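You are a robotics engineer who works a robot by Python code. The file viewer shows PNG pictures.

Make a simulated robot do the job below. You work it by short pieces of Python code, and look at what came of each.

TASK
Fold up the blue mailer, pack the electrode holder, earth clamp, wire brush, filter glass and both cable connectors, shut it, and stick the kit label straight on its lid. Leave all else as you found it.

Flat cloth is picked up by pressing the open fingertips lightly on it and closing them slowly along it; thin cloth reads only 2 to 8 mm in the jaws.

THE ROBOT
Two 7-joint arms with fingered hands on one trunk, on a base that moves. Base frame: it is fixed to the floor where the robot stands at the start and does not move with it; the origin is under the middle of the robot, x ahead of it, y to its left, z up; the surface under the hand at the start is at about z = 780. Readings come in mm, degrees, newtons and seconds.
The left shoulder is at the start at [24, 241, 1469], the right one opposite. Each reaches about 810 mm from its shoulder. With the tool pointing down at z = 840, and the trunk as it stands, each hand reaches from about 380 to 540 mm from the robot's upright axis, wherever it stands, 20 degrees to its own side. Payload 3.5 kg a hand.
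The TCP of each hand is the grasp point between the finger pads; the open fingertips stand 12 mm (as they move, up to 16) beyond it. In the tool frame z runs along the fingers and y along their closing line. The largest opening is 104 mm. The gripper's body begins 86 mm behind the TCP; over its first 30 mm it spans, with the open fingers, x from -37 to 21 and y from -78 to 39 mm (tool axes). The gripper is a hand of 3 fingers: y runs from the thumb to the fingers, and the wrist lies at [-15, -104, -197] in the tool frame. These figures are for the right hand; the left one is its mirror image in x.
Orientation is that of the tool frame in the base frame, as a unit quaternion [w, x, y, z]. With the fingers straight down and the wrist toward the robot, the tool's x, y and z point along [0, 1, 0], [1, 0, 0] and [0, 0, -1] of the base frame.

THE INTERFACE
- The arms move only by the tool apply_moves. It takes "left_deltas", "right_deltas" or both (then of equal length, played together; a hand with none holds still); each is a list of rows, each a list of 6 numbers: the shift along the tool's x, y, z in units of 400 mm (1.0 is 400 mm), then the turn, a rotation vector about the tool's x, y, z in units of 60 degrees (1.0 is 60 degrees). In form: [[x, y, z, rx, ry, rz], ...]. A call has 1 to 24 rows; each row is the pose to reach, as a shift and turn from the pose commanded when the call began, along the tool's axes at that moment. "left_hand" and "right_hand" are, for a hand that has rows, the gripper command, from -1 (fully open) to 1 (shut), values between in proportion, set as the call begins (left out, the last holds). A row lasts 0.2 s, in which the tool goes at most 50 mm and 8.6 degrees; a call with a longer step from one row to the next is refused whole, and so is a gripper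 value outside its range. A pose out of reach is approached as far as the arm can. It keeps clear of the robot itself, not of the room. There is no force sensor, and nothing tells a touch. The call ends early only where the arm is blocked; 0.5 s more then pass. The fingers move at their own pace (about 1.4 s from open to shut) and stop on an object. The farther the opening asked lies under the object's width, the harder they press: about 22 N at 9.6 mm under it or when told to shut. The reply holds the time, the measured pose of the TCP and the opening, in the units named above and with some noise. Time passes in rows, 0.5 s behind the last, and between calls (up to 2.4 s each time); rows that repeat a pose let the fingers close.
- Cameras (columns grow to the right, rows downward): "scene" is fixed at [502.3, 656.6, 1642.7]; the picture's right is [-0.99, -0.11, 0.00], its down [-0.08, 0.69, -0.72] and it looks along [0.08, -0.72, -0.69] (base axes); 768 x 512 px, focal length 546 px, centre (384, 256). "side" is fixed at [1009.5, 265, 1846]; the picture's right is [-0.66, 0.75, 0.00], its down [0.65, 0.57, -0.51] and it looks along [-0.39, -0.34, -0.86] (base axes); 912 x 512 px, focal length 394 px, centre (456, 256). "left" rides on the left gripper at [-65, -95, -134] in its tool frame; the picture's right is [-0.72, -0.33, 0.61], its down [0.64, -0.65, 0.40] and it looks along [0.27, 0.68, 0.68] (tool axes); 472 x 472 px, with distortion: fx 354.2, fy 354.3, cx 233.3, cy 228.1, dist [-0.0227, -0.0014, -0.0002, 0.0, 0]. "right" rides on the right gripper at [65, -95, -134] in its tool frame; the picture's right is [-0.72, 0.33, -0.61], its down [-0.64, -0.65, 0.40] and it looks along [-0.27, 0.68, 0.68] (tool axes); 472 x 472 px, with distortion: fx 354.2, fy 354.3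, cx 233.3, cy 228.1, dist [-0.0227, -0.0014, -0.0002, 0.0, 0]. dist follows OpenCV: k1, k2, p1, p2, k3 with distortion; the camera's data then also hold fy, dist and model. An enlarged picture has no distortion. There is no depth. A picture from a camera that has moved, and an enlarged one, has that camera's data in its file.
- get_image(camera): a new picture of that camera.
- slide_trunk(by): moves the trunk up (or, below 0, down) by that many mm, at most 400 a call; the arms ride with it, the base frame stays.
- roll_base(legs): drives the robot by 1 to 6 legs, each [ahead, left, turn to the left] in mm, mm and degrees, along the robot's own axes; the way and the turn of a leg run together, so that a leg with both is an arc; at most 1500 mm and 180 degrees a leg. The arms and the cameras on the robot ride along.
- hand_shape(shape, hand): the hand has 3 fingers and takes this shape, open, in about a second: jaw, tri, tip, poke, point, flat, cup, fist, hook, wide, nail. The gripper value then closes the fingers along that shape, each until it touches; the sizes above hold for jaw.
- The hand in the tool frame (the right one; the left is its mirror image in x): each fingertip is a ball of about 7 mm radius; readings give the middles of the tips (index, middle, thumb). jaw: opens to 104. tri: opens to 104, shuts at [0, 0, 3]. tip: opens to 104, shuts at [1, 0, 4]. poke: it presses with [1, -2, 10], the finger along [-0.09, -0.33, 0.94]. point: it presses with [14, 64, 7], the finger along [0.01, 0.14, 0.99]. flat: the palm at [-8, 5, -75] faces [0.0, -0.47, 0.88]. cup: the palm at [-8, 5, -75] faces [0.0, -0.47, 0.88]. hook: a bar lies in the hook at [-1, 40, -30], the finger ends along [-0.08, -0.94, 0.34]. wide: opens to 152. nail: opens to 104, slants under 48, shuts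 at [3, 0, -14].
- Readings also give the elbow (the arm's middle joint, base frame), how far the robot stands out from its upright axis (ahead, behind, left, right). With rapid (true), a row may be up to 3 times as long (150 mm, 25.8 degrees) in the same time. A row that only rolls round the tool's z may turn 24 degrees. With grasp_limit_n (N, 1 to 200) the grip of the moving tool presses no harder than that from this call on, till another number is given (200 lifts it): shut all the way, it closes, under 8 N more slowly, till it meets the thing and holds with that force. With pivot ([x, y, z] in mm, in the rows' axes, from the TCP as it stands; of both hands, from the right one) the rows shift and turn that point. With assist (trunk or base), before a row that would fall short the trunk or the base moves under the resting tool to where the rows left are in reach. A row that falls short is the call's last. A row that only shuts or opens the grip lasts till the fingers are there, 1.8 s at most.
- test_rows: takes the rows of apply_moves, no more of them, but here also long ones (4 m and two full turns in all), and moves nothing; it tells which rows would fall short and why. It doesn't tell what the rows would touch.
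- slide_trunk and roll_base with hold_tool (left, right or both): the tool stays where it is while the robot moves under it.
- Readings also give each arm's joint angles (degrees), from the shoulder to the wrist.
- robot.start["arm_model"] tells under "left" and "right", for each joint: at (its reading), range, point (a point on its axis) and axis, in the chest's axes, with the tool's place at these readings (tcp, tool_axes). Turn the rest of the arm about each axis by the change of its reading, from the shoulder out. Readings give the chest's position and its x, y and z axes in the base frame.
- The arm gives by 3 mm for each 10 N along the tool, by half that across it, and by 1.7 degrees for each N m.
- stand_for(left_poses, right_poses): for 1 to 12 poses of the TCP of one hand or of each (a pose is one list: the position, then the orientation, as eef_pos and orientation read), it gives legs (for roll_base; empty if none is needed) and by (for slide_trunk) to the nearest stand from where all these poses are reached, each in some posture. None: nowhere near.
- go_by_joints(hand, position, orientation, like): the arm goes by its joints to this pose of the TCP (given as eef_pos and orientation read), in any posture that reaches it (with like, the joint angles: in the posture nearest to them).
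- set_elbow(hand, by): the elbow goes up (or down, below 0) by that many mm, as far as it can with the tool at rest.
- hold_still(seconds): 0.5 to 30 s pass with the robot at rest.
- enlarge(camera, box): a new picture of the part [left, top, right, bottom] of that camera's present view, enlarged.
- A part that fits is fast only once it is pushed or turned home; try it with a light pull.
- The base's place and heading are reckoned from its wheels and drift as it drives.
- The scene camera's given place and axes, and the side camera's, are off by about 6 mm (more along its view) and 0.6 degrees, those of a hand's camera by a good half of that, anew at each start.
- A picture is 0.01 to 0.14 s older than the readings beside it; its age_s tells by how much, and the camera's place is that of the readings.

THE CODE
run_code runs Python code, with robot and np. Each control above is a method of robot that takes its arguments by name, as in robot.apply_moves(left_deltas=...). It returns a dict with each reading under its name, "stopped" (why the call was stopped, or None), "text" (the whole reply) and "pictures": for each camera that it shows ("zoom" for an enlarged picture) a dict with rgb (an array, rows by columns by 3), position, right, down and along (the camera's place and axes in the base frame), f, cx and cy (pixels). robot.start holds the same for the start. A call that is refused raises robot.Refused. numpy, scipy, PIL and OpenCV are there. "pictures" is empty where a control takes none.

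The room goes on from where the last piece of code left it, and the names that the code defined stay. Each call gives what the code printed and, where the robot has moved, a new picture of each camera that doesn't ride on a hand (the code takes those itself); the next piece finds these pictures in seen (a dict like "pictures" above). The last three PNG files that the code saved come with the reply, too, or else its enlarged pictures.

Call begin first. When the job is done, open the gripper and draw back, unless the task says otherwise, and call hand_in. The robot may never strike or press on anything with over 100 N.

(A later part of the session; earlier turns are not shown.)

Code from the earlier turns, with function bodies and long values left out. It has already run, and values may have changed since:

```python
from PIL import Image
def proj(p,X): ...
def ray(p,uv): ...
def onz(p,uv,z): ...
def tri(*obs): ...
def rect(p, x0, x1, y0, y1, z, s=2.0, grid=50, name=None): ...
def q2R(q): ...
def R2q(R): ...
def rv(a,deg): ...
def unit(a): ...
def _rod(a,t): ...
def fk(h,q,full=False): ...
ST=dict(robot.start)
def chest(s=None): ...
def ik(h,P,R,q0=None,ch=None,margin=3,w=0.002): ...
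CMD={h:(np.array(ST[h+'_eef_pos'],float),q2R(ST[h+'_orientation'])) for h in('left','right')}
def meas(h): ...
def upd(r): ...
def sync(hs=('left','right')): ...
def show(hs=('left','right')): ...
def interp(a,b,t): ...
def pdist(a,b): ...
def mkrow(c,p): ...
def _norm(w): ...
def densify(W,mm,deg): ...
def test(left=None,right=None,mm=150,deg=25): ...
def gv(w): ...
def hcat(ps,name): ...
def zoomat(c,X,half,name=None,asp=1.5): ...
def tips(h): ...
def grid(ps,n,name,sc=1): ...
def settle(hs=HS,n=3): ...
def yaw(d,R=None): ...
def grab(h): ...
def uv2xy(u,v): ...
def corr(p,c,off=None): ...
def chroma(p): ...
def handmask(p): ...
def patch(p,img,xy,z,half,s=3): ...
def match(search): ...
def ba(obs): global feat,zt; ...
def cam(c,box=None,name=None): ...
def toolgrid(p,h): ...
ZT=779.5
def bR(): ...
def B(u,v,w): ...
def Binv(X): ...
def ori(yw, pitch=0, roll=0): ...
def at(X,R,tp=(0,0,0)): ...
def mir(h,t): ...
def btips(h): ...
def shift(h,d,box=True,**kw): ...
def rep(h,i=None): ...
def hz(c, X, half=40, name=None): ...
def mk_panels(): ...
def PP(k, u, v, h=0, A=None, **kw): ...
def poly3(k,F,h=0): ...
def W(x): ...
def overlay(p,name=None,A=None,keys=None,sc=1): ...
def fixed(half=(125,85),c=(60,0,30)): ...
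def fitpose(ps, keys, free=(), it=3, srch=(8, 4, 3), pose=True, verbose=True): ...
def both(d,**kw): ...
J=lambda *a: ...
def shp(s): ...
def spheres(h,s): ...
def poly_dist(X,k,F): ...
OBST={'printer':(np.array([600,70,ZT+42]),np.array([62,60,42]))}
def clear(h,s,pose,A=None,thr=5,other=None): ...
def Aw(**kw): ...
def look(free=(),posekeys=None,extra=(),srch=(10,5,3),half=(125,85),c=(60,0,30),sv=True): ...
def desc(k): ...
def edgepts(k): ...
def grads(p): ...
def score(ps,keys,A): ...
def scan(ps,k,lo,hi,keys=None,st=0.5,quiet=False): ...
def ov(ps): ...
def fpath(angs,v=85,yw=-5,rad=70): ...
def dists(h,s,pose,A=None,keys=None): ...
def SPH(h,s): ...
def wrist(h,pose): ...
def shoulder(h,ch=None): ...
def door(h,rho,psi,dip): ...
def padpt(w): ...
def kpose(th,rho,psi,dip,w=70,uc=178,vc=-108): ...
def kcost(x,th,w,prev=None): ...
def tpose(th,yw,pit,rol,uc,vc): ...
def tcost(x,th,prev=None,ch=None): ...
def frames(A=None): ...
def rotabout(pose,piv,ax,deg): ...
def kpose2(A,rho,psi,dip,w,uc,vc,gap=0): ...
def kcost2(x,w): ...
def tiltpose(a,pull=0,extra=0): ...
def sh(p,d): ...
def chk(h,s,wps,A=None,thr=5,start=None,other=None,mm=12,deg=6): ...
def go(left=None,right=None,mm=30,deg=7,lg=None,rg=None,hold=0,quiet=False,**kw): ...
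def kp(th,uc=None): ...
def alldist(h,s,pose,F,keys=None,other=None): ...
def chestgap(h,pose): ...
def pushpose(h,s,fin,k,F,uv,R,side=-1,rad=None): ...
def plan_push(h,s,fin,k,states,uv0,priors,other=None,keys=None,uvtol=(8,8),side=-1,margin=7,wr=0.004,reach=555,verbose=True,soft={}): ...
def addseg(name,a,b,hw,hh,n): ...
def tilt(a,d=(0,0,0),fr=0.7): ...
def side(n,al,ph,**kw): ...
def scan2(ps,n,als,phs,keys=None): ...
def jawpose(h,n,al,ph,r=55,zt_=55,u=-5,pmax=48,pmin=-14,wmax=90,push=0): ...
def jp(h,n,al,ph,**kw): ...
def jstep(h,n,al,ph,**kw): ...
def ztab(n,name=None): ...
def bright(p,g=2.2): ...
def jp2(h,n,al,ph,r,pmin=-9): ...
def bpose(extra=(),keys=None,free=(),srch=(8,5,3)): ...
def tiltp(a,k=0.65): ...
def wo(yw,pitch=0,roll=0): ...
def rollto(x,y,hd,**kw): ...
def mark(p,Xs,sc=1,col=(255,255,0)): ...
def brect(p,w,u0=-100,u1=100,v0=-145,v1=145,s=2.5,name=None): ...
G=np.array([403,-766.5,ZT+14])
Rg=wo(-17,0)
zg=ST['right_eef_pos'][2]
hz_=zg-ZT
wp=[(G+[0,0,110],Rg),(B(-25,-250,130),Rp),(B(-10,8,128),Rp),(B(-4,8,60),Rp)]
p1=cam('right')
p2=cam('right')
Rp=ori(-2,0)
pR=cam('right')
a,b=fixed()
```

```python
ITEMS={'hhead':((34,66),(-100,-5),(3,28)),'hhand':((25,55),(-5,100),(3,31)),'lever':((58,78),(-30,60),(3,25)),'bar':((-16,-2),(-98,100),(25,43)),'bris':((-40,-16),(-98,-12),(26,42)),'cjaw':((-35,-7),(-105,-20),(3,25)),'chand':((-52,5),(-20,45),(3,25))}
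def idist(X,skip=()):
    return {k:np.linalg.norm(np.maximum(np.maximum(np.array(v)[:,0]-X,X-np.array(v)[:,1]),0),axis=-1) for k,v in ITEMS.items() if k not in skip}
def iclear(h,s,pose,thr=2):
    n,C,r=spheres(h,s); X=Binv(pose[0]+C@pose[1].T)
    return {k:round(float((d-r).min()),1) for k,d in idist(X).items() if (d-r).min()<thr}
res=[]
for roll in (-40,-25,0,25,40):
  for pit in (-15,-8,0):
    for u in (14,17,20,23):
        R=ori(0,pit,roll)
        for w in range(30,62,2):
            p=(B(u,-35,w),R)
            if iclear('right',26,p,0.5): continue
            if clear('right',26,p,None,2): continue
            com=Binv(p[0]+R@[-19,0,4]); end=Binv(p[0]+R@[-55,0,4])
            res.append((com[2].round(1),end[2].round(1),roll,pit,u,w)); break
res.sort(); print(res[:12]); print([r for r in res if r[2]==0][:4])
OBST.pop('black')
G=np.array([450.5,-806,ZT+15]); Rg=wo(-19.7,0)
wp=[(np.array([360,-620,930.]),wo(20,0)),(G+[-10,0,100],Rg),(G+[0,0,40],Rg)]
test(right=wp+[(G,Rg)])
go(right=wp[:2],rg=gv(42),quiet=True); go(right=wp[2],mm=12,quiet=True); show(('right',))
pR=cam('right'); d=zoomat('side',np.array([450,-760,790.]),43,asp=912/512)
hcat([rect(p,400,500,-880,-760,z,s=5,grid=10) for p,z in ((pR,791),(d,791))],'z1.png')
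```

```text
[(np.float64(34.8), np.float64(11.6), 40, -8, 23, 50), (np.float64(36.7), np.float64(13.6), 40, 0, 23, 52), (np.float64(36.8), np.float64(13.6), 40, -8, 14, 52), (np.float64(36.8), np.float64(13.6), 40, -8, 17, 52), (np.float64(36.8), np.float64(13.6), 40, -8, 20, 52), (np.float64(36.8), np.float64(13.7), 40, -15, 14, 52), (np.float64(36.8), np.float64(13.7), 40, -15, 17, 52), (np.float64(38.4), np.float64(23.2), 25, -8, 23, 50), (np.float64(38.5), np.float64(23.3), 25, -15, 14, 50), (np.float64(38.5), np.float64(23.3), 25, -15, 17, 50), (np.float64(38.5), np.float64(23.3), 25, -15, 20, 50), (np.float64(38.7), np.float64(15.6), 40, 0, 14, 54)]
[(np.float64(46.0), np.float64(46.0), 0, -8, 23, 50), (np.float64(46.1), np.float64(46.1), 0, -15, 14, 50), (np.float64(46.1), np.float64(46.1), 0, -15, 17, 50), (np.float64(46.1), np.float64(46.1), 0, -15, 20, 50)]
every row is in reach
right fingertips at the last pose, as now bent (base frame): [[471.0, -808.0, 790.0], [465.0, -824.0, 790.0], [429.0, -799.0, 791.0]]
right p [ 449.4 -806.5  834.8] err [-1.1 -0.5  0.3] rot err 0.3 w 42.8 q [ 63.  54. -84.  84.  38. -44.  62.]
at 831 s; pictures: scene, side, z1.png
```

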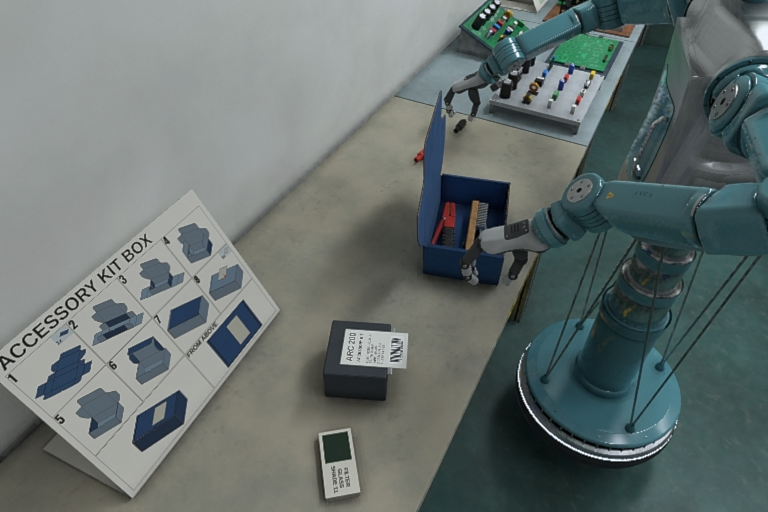

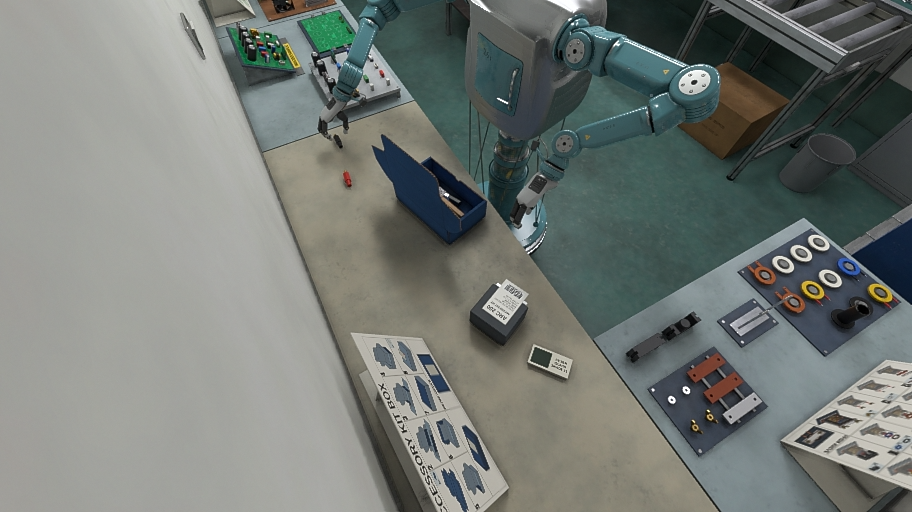

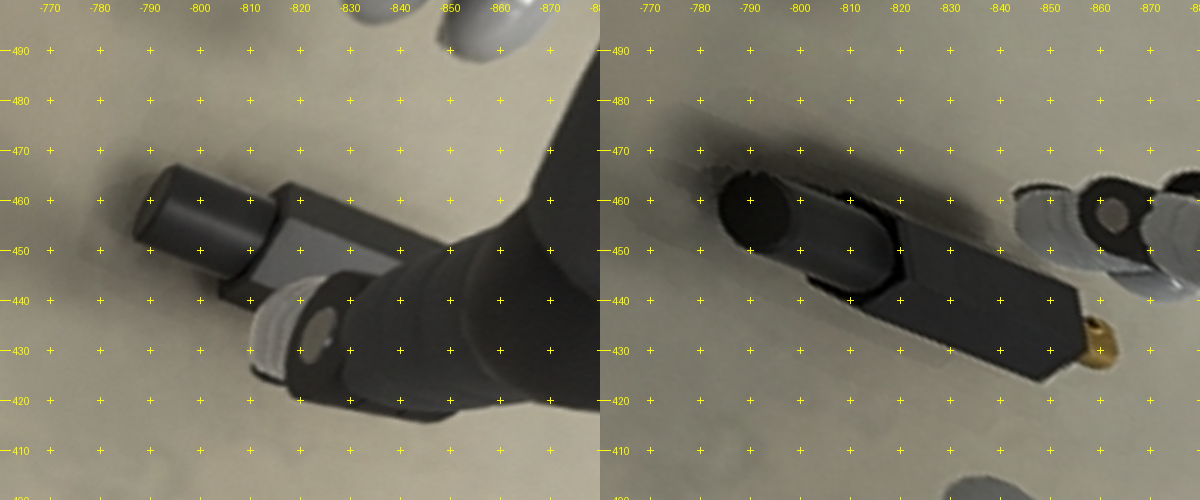

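```python
G=np.array([452.5,-809.5,ZT+14]); Rg=wo(-21,0)
go(right=(G,Rg),mm=8,quiet=True); show(('right',))
go(right=CMD['right'],rg=1,hold=3,quiet=True,grasp_limit_n=15); show(('right',)); print(ST['right_fingertips'])
zg=ST['right_eef_pos'][2]
go(right=(G+[0,0,25],Rg),mm=6,hold=2,quiet=True); show(('right',)); print(ST['right_fingertips'])
pR=cam('right'); c=zoomat('scene',G,43)
hcat([mark(pR,[],1.5),c],'z1.png')
```

```text
right p [ 450.8 -808.7  791.8] err [-1.7  0.8 -1.7] rot err 0.3 w 42.8 q [ 59.  49. -84.  75.  34. -40.  64.]
right p [ 450.8 -808.8  791.8] err [-1.7  0.7 -1.7] rot err 0.2 w 16.3 q [ 59.  49. -84.  75.  34. -40.  64.]
[[6.0, 9.2, 3.0], [-11.8, 15.0, 4.4], [0.5, -16.7, 2.9]]
right p [ 451.2 -808.3  816.1] err [-1.3  1.2 -2.4] rot err 0.3 w 16.1 q [ 61.  52. -83.  80.  36. -43.  63.]
[[6.0, 9.2, 3.0], [-11.0, 14.8, 3.8], [1.8, -16.4, 2.5]]
at 836 s; pictures: scene, side, z1.png
```

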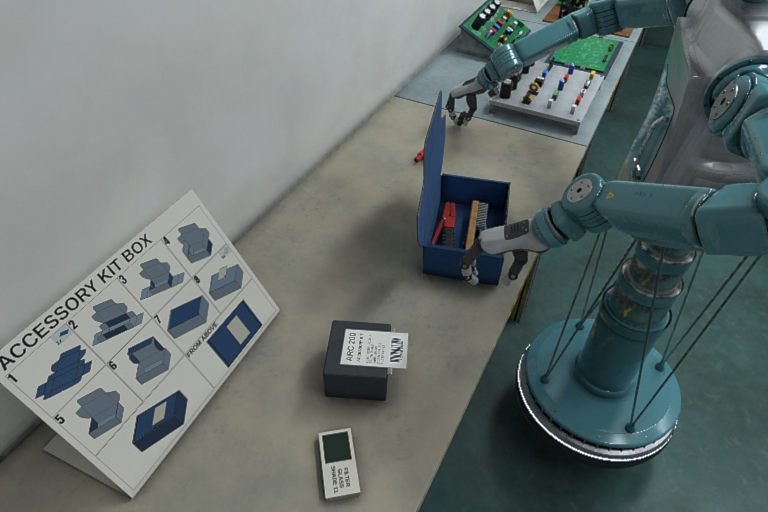

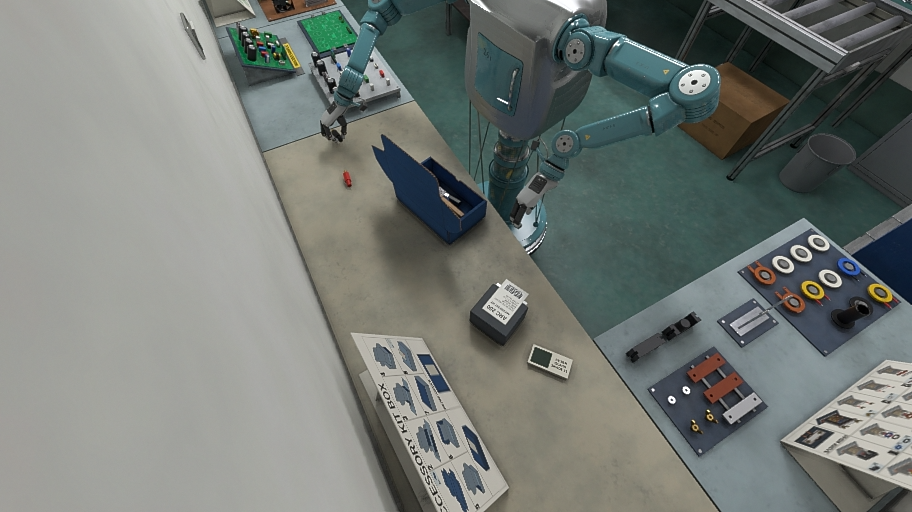

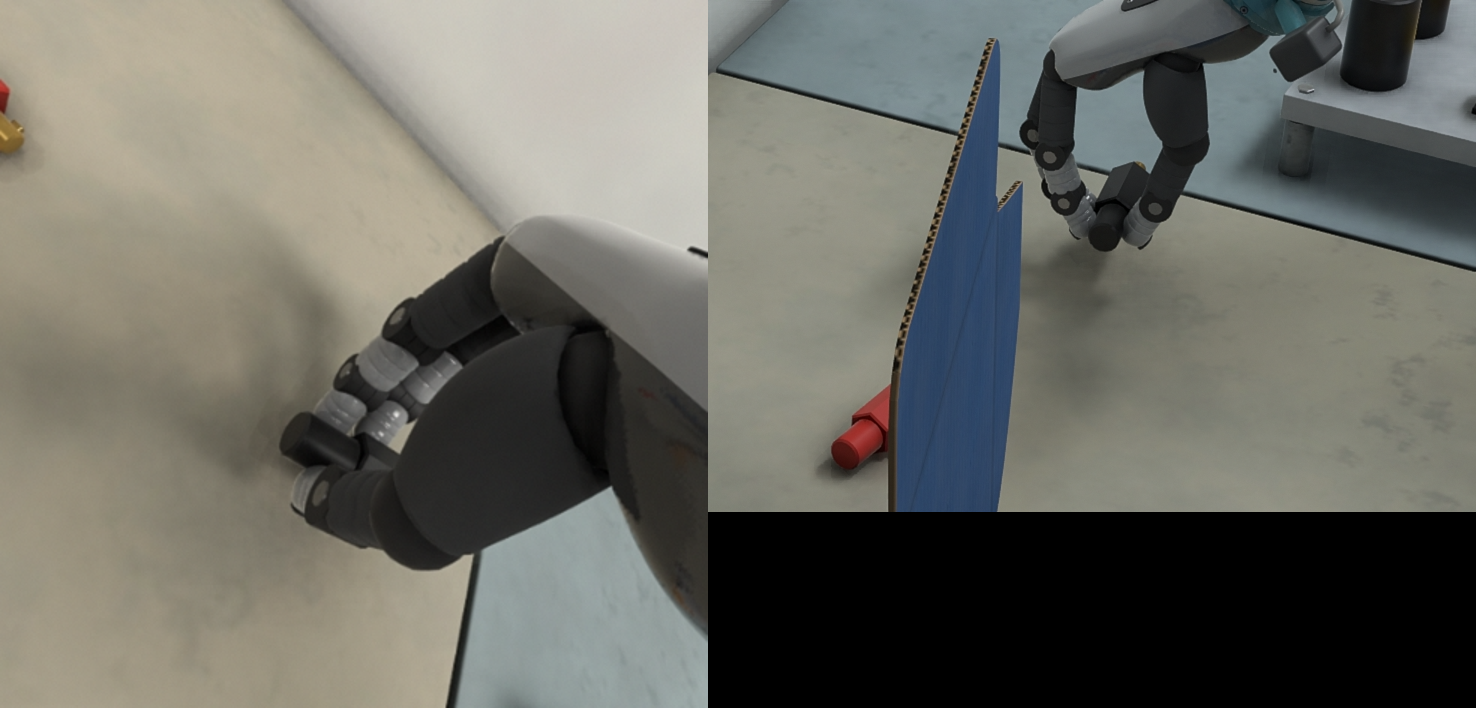

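```python
Rp=ori(0,-6,38)
wp=[(G+[-20,0,115],Rg),(B(-20,-260,135),ori(-5,0)),(B(0,-35,125),ori(0,-2,15)),(B(17,-30,85),Rp)]
pl_=(B(19,-30,52),Rp)
chk('right',17,wp+[pl_],thr=6); test(right=wp+[pl_]); print(iclear('right',26,pl_,4))
go(right=wp[:3],mm=22,deg=6,quiet=True); go(right=wp[3],mm=10,deg=5,quiet=True); rep('right')
pR=cam('right'); a=zoomat('scene',B(10,-50,50),43)
T=meas('right'); Xs=[T[0]+T[1]@np.array([x,0,3]) for x in (20,0,-42,-55)]
hcat([mark(pR,Xs,1.2),mark(dict(a,rgb=bright(a,1.6)),Xs)],'z1.png')
```

```text
n 54 reach 475 {}
every row is in reach
right fingertips at the last pose, as now bent (base frame): [[443.0, -352.0, 832.0], [448.0, -365.0, 820.0], [418.0, -356.0, 832.0]]
{'bar': 0.4}
right err [-0.5 -0.7  0.4] tips [ 25.3 -23.5  86. ] [ 30.9 -36.   74.5] [  1.  -29.7  85.6] w 15.6
at 844 s; pictures: scene, side, z1.png
```

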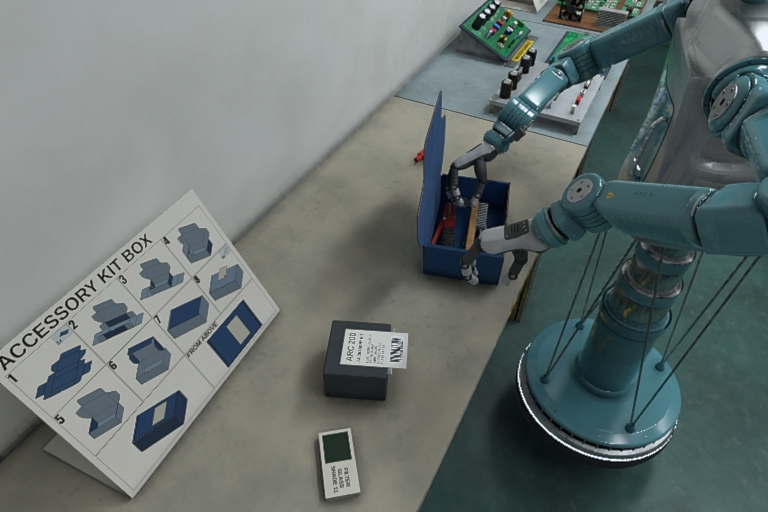

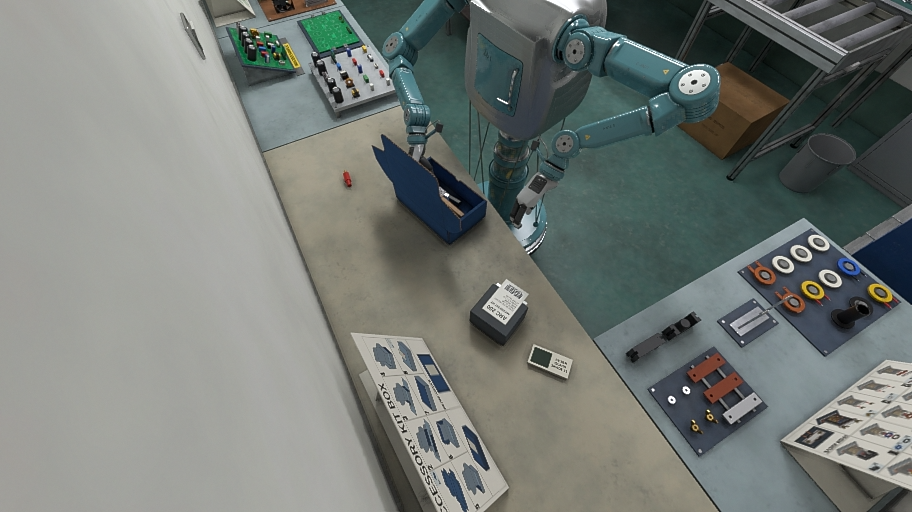

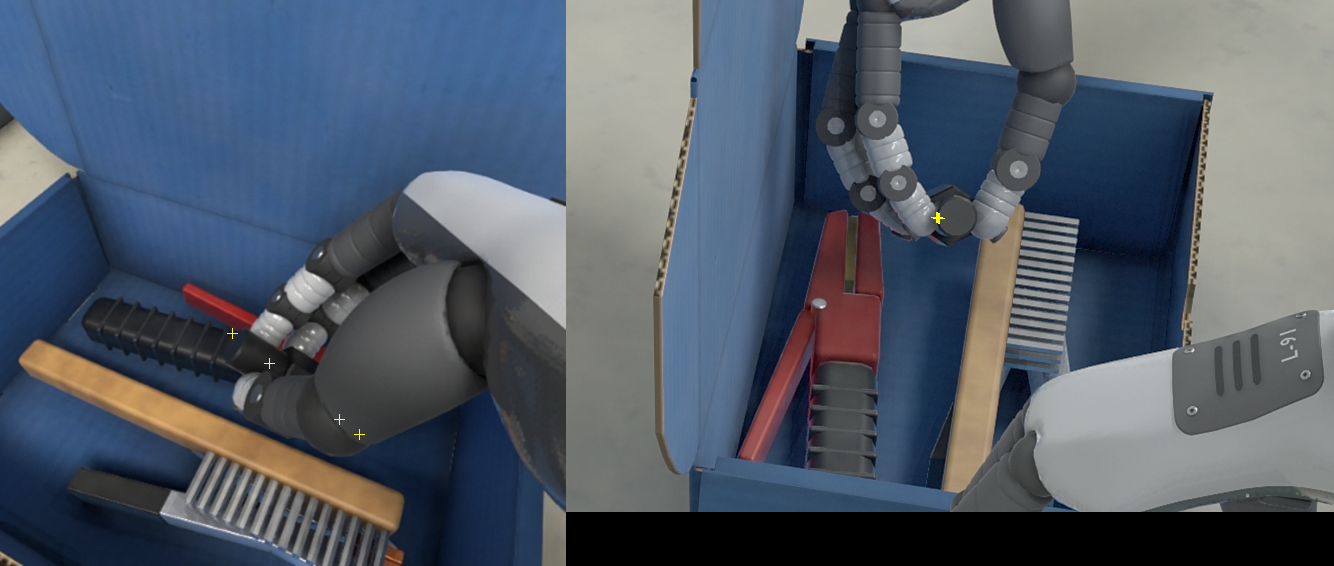

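```python
pl_=(B(22,-35,50),Rp); print(iclear('right',24,pl_,4),clear('right',24,pl_,None,5))
go(right=pl_,mm=6,quiet=True); rep('right')
a1=zoomat('scene',B(10,-50,50),43)
go(rg=gv(27),hold=2,quiet=True); rep('right')
go(right=[(B(19,-35,85),Rp),(B(0,-45,135),ori(0,0,10))],mm=12,quiet=True)
a=zoomat('scene',B(10,-50,50),43)
hcat([Image.fromarray(bright(a1,1.6)),Image.fromarray(bright(a,1.6))],'z1.png')
```

```text
{'bar': 0.7} {}
right err [-1.4 -0.1  0.1] tips [ 29.5 -27.9  50.7] [ 35.  -40.5  39.2] [  5.1 -34.2  50.3] w 15.6
right err [-0.8 -0.3  0. ] tips [ 34.7 -26.4  49.2] [ 40.  -40.8  38.6] [ -2.  -34.3  49.3] w 26.2
at 850 s; pictures: scene, side, z1.png
```

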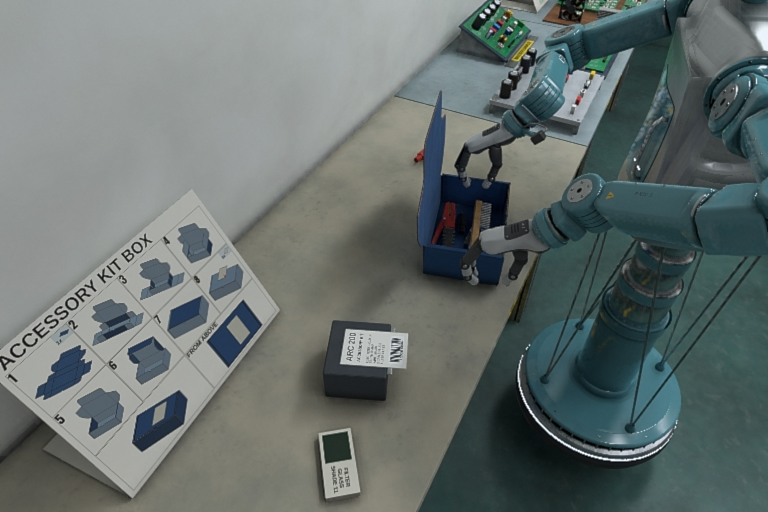

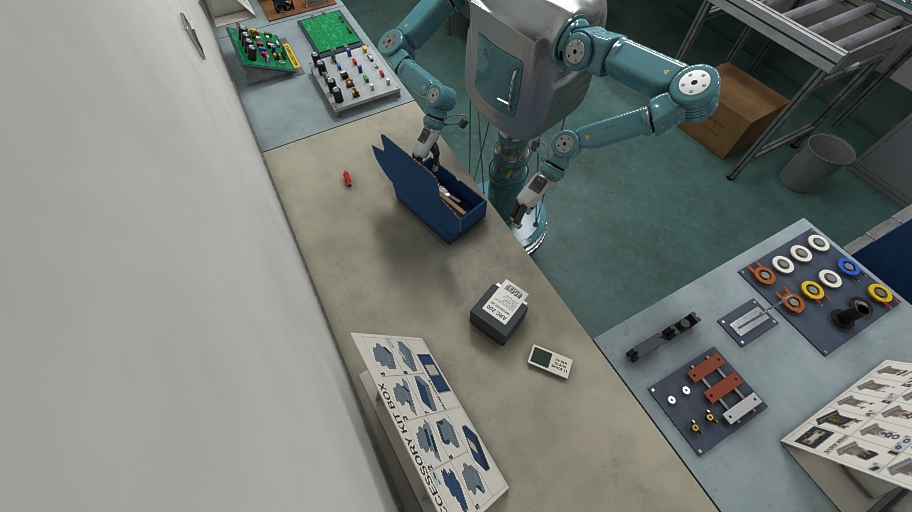

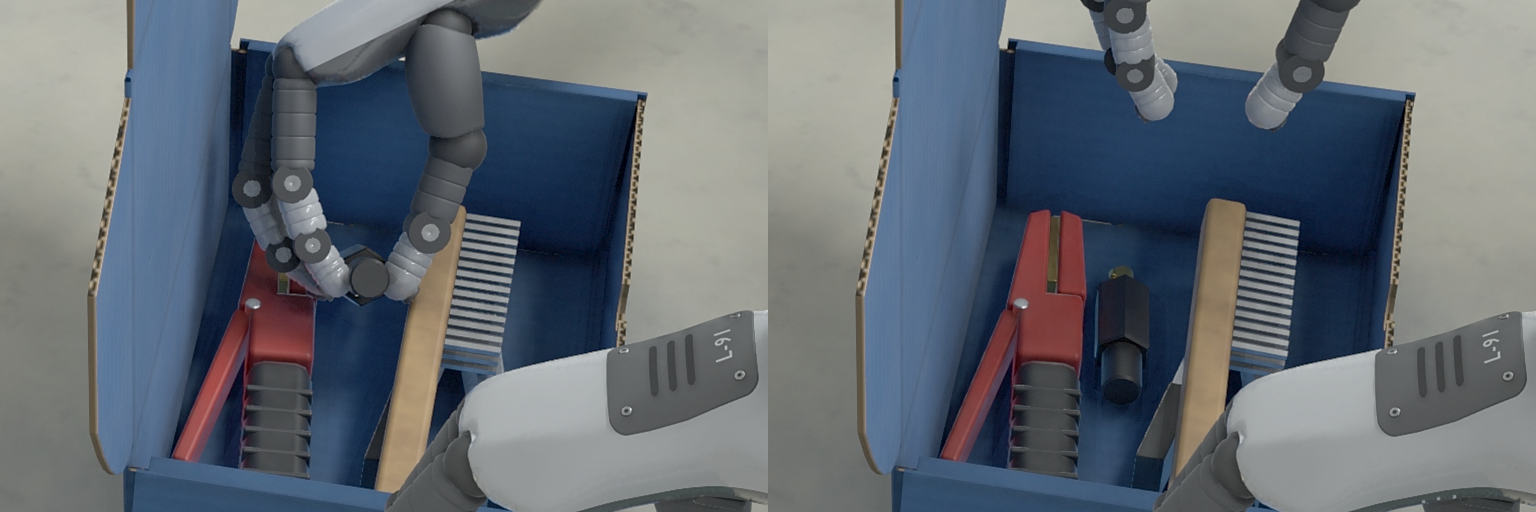

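```python
go(right=(B(-30,-120,150),ori(60,0)),quiet=True)
p1=cam('right'); hcat([brect(p1,42),brect(p1,22)],'z2.png')
G=np.array([552,-641,ZT+14]); Rg=wo(-28,0)
wp=[(np.array([380,-600,930.]),wo(10,0)),(np.array([470,-680,920.]),Rg),(G+[0,0,100],Rg),(G+[0,0,45],Rg)]
chk('right',42,wp+[(G,Rg)],thr=25); test(right=wp+[(G,Rg)])
```

```text
n 42 reach 550 {'cam-fR': (-20.6, 40), 'i3-red0': (0.3, 41), 'm3-red0': (10.3, 40), 't3-red0': (9.2, 40), 'm3-red1': (14.8, 40), 'i2-red0': (5.9, 41), 'i3-table': (3.6, 41), 'm2-table': (12.1, 41), 'm3-table': (3.3, 41), 't3-table': (2.7, 41), 'm2-red0': (19.0, 41), 't2-red0': (18.5, 41), 'i2-table': (16.5, 41), 't2-table': (21.0, 41), 'i1-red0': (23.9, 41)}
every row is in reach
right fingertips at the last pose, as now bent (base frame): [[571.0, -645.0, 789.0], [563.0, -661.0, 789.0], [532.0, -631.0, 790.0]]
at 852 s; pictures: scene, side, z2.png
```

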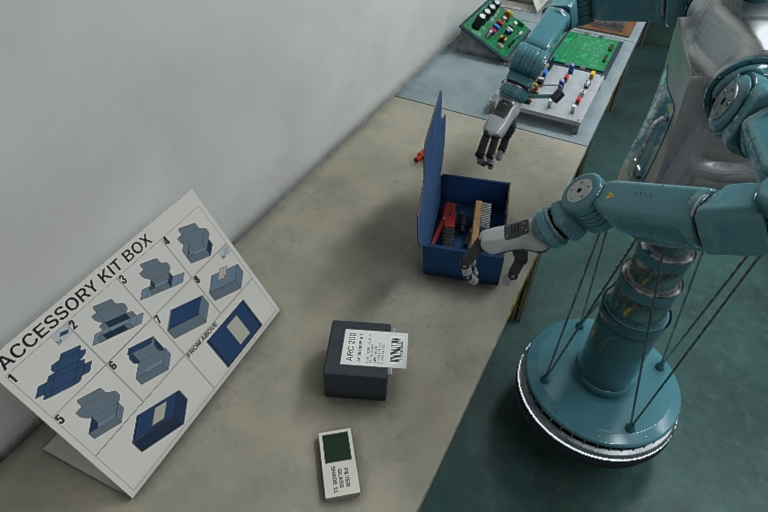

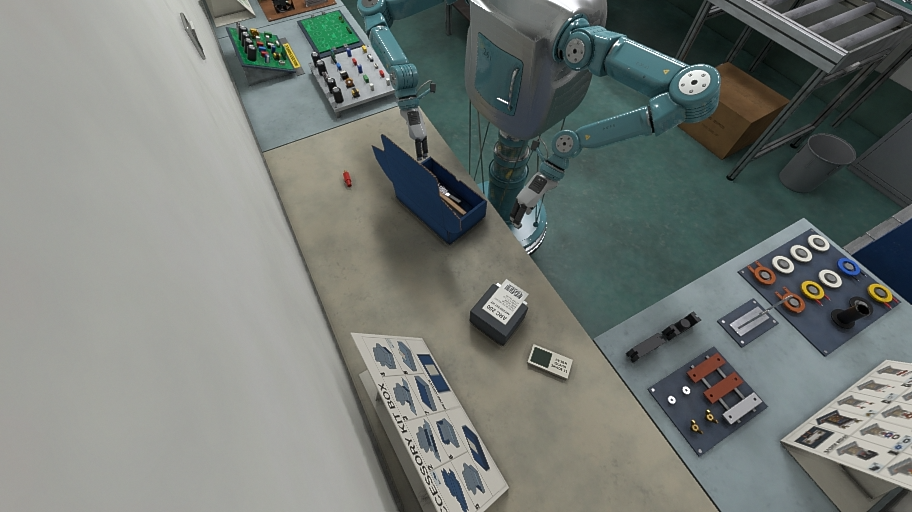

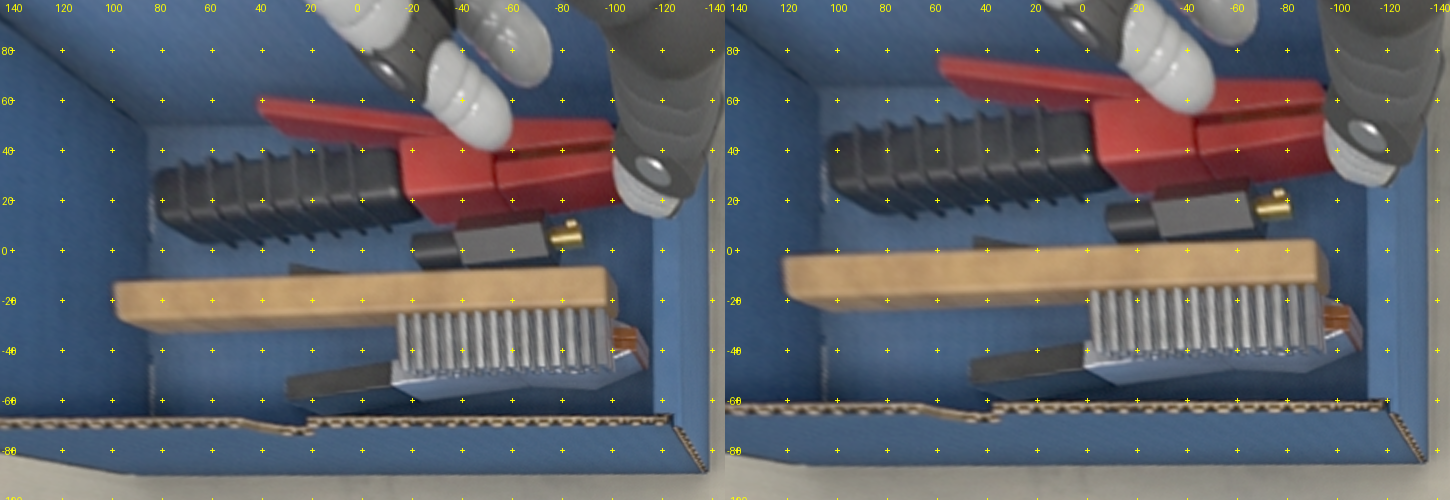

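```python
ITEMS.update(bar=((-26,-8),(-98,100),(25,43)),bris=((-48,-23),(-98,-12),(26,42)),black=((6,29),(-84,-8),(3,24)))
for k in ('red0','red1'): OBST.pop(k,None)
G=np.array([544.5,-656,ZT+15]); Rg=wo(-24,0,15)
wp=[(np.array([380,-620,930.]),wo(10,0)),(np.array([480,-700,910.]),wo(-15,0,15)),(G+[0,-10,80],Rg),(G+[0,0,40],Rg)]
chk('right',44,wp+[(G,Rg)],thr=40); test(right=wp+[(G,Rg)])
go(right=wp[:3],rg=gv(44),quiet=True); go(right=wp[3],mm=12,quiet=True); show(('right',))
pR=cam('right'); d=zoomat('side',np.array([545,-655,790.]),43,asp=912/512)
hcat([rect(p,500,600,-710,-590,z,s=5,grid=10) for p,z in ((pR,791),(d,791))],'z1.png')
```

```text
n 41 reach 532 {'i3-table': (6.3, 40), 'm3-table': (1.5, 40), 't3-table': (3.7, 40), 'i2-table': (18.7, 40), 'm2-table': (10.2, 40), 't2-table': (21.5, 40), 'm1-table': (34.4, 40)}
every row is in reach
right fingertips at the last pose, as now bent (base frame): [[564.0, -658.0, 792.0], [557.0, -674.0, 787.0], [525.0, -647.0, 791.0]]
right p [ 542.7 -655.1  833.9] err [-1.8  0.9 -0.6] rot err 0.3 w 44.2 q [ 66.  32. -84.  69.  38. -42.  76.]
at 857 s; pictures: scene, side, z1.png
```

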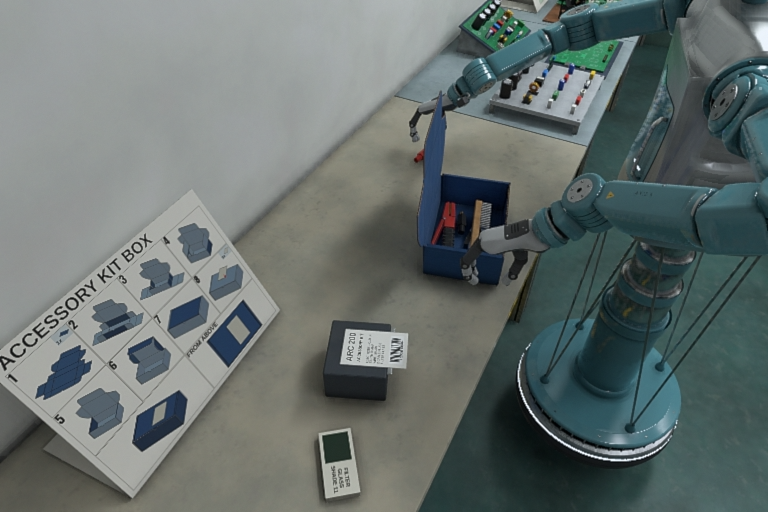

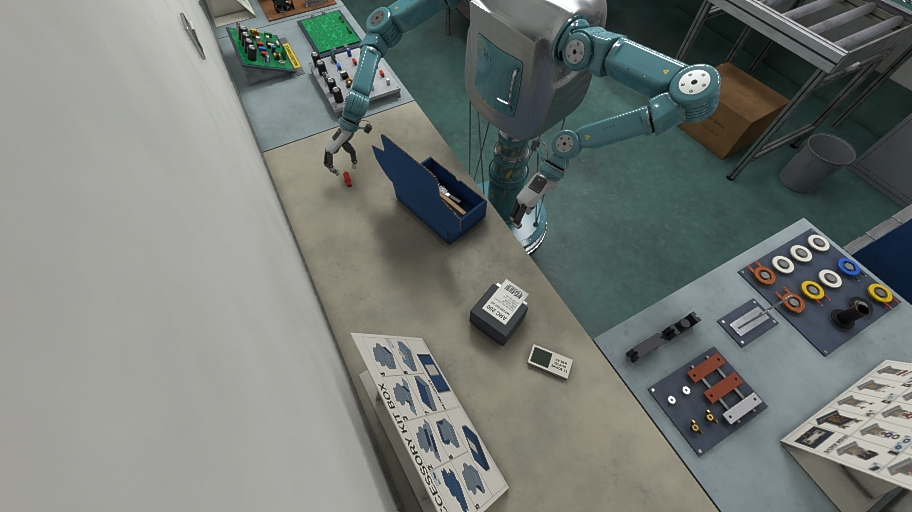

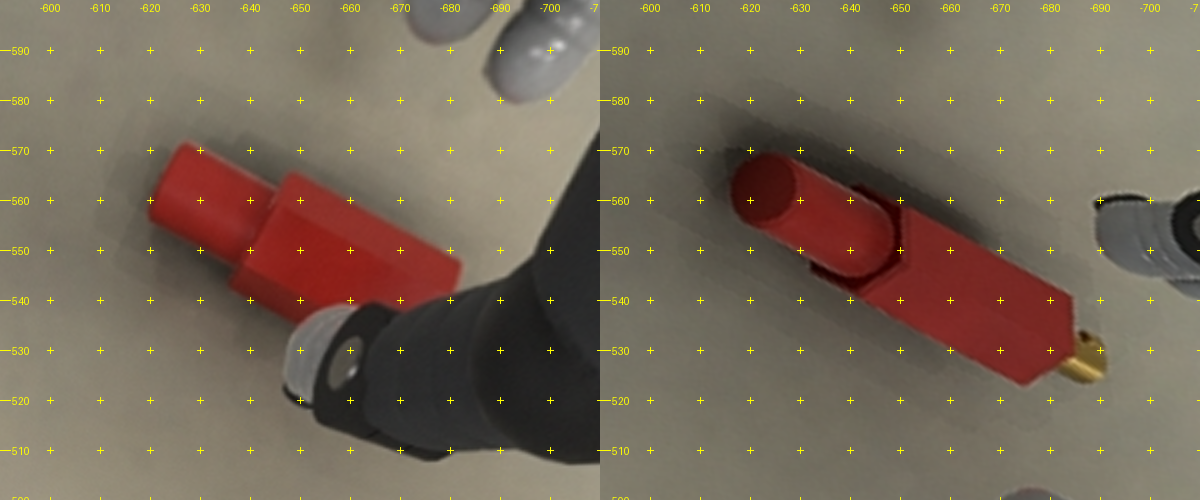

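```python
G=np.array([547.5,-657,ZT+15.5]); Rg=wo(-27,0,15)
print(clear('right',44,(G,Rg),None,25))
go(right=(G,Rg),mm=8,quiet=True); show(('right',))
go(right=CMD['right'],rg=1,hold=3,quiet=True,grasp_limit_n=15); show(('right',)); print(ST['right_fingertips'])
zg=ST['right_eef_pos'][2]
go(right=(G+[0,-4,25],Rg),mm=6,hold=2,quiet=True); show(('right',)); print(ST['right_fingertips'])
pR=cam('right'); d=zoomat('side',G,43,asp=912/512)
hcat([mark(pR,[],1.2),d],'z1.png')
```

```text
{'i2-table': 19.2, 'i3-table': 6.8, 'm2-table': 10.7, 'm3-table': 2.0, 't2-table': 22.0, 't3-table': 4.2}
right p [ 545.7 -656.8  795.7] err [-1.8  0.2  0.7] rot err 0.2 w 44.2 q [ 62.  27. -84.  61.  34. -39.  79.]
right p [ 545.5 -656.8  796.2] err [-2.   0.2  1.2] rot err 0.3 w 16.4 q [ 62.  27. -84.  61.  34. -39.  79.]
[[6.1, 12.2, 3.1], [-10.3, 13.7, 3.5], [0.0, -17.7, 2.8]]
right p [ 546.9 -662.2  820.3] err [-0.6 -1.2  0.3] rot err 0.3 w 15.7 q [ 64.  30. -83.  65.  36. -42.  78.]
[[6.9, 11.9, 3.6], [-10.3, 13.7, 3.5], [1.3, -17.3, 2.6]]
at 862 s; pictures: scene, side, z1.png
```

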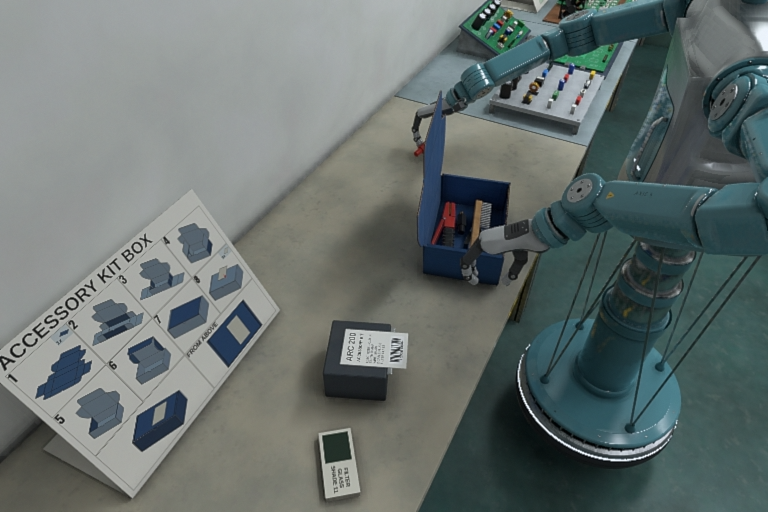

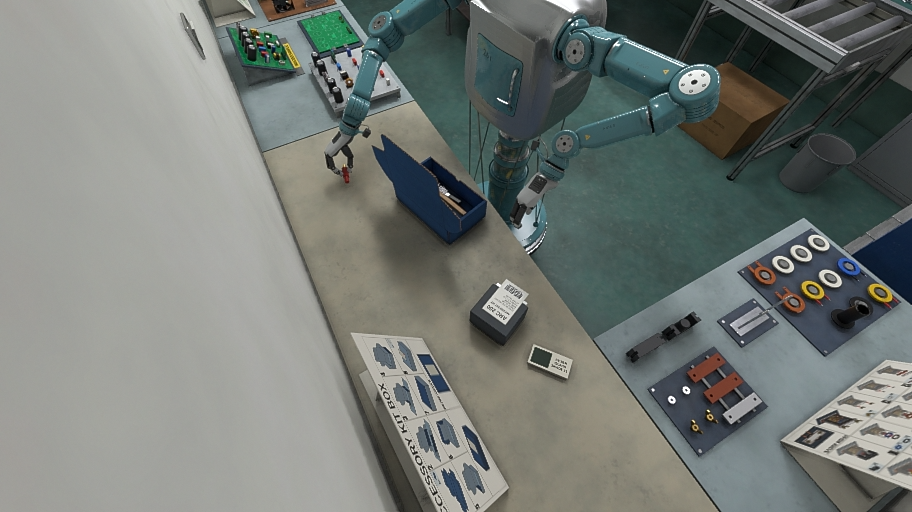

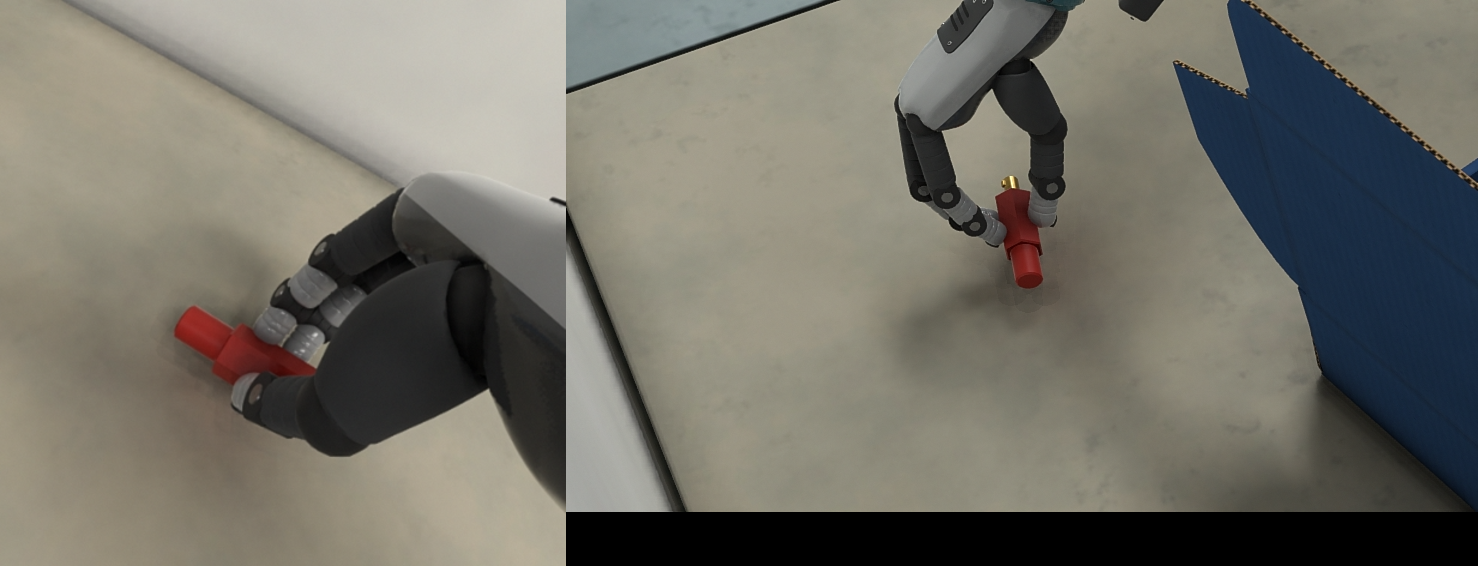

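```python
Rp=ori(2,-3,12)
wp=[(G+[-10,-25,80],Rg),(np.array([430,-690,915.]),wo(-12,0,12)),(B(-25,-250,135),ori(-3,0,8)),(B(0,-45,125),ori(2,0,10)),(B(18,-45,75),Rp)]
pl_=(B(20,-45,43),Rp)
chk('right',17,wp+[pl_],thr=12); test(right=wp+[pl_]); print(iclear('right',24,pl_,4))
go(right=wp[:4],mm=22,deg=6,quiet=True); go(right=wp[4],mm=10,deg=5,quiet=True); rep('right')
go(right=(B(20,-45,52),Rp),mm=6,quiet=True); rep('right')
pR=cam('right'); a=zoomat('scene',B(10,-50,50),43)
hcat([mark(pR,[],1.2),mark(dict(a,rgb=bright(a,1.6)),[])],'z1.png')
```

```text
n 52 reach 513 {}
every row is in reach
right fingertips at the last pose, as now bent (base frame): [[446.0, -367.0, 820.0], [446.0, -384.0, 816.0], [416.0, -371.0, 821.0]]
{'hhead': 1.9, 'bar': 0.4}
right err [-1.2  0.  -0.8] tips [ 27.8 -38.4  71.5] [ 29.  -55.3  67.5] [  0.2 -45.5  71.7] w 14.1
right err [-1.6  0.6 -0.3] tips [ 29.3 -37.8  48.9] [ 30.6 -54.7  45. ] [  1.8 -45.1  49.3] w 14.4
at 871 s; pictures: scene, side, z1.png
```

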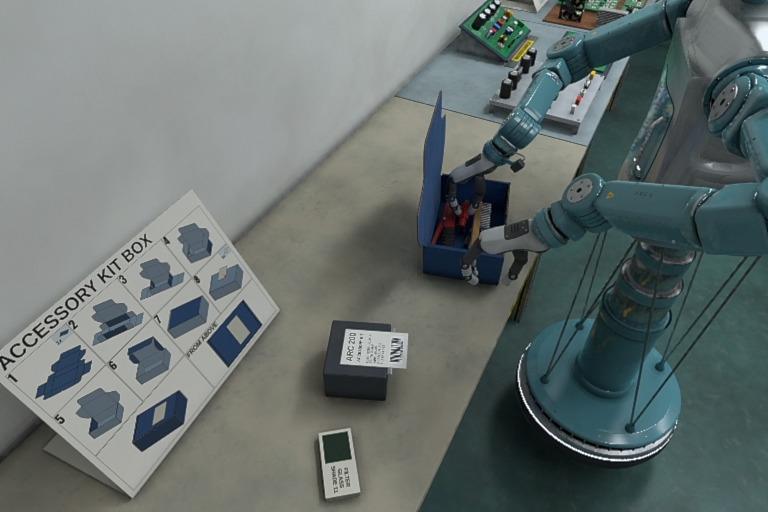

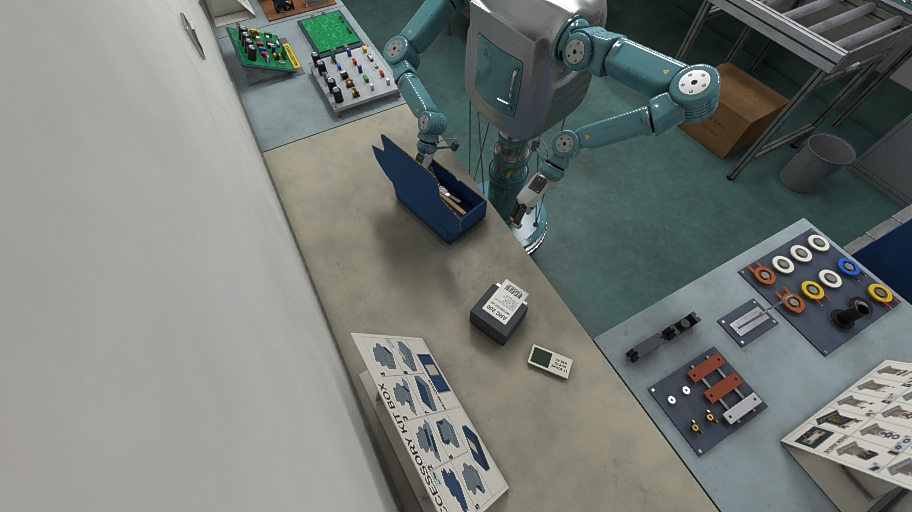

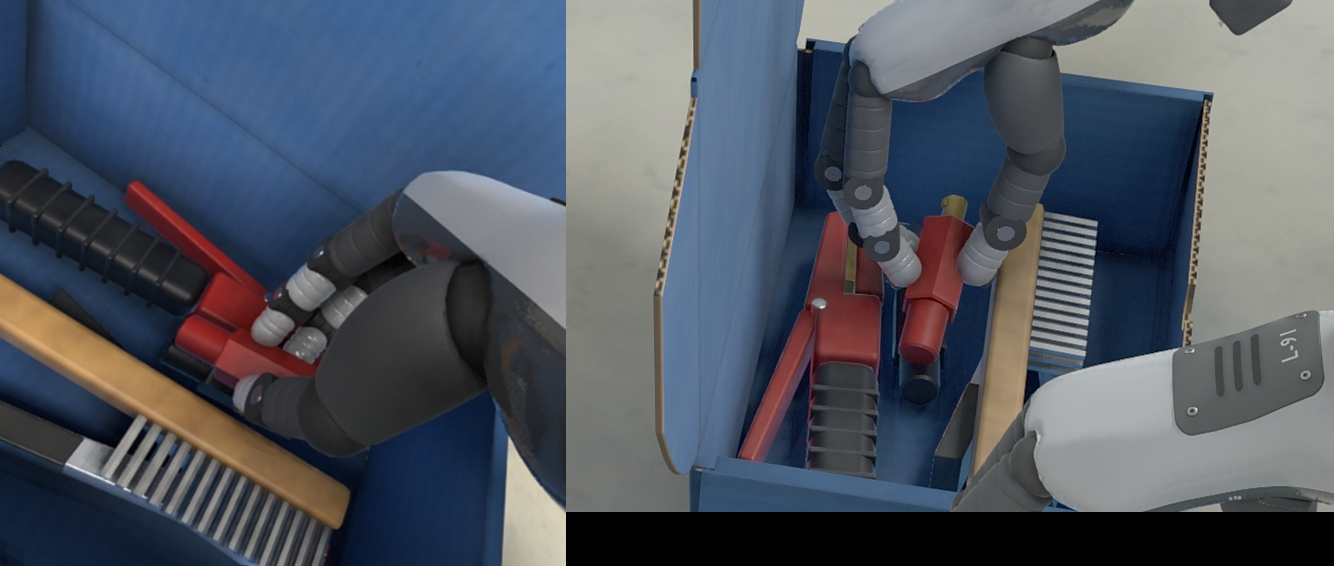

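```python
Rp=ori(9,-3,12); pl_=(B(23,-45,42),Rp); print(iclear('right',26,pl_,4),clear('right',26,pl_,None,6))
go(right=[(B(23,-45,50),Rp),pl_],mm=4,deg=4,quiet=True); rep('right')
go(rg=gv(27),hold=2,quiet=True); rep('right')
go(right=[(B(20,-45,80),Rp),(B(0,-50,135),ori(10,0,5))],mm=12,quiet=True)
go(right=(B(-30,-120,150),ori(60,0)),quiet=True)
p1=cam('right'); a=zoomat('scene',B(10,-50,50),43)
hcat([brect(p1,42),mark(dict(a,rgb=bright(a,1.6)),[])],'z1.png')
```

```text
{'hhead': 0.8, 'bar': 1.8} {'m1-K': 5.3, 'm2-K': 5.8}
right err [-1.7  0.6  2.7] tips [ 31.1 -35.   43.1] [ 34.6 -53.   37.9] [  4.9 -47.   42.3] w 13.8
right err [-0.7  0.6  0.8] tips [ 41.3 -34.   39.6] [ 44.7 -50.3  35.1] [ -1.6 -47.3  41.4] w 29.3
at 878 s; pictures: scene, side, z1.png
```

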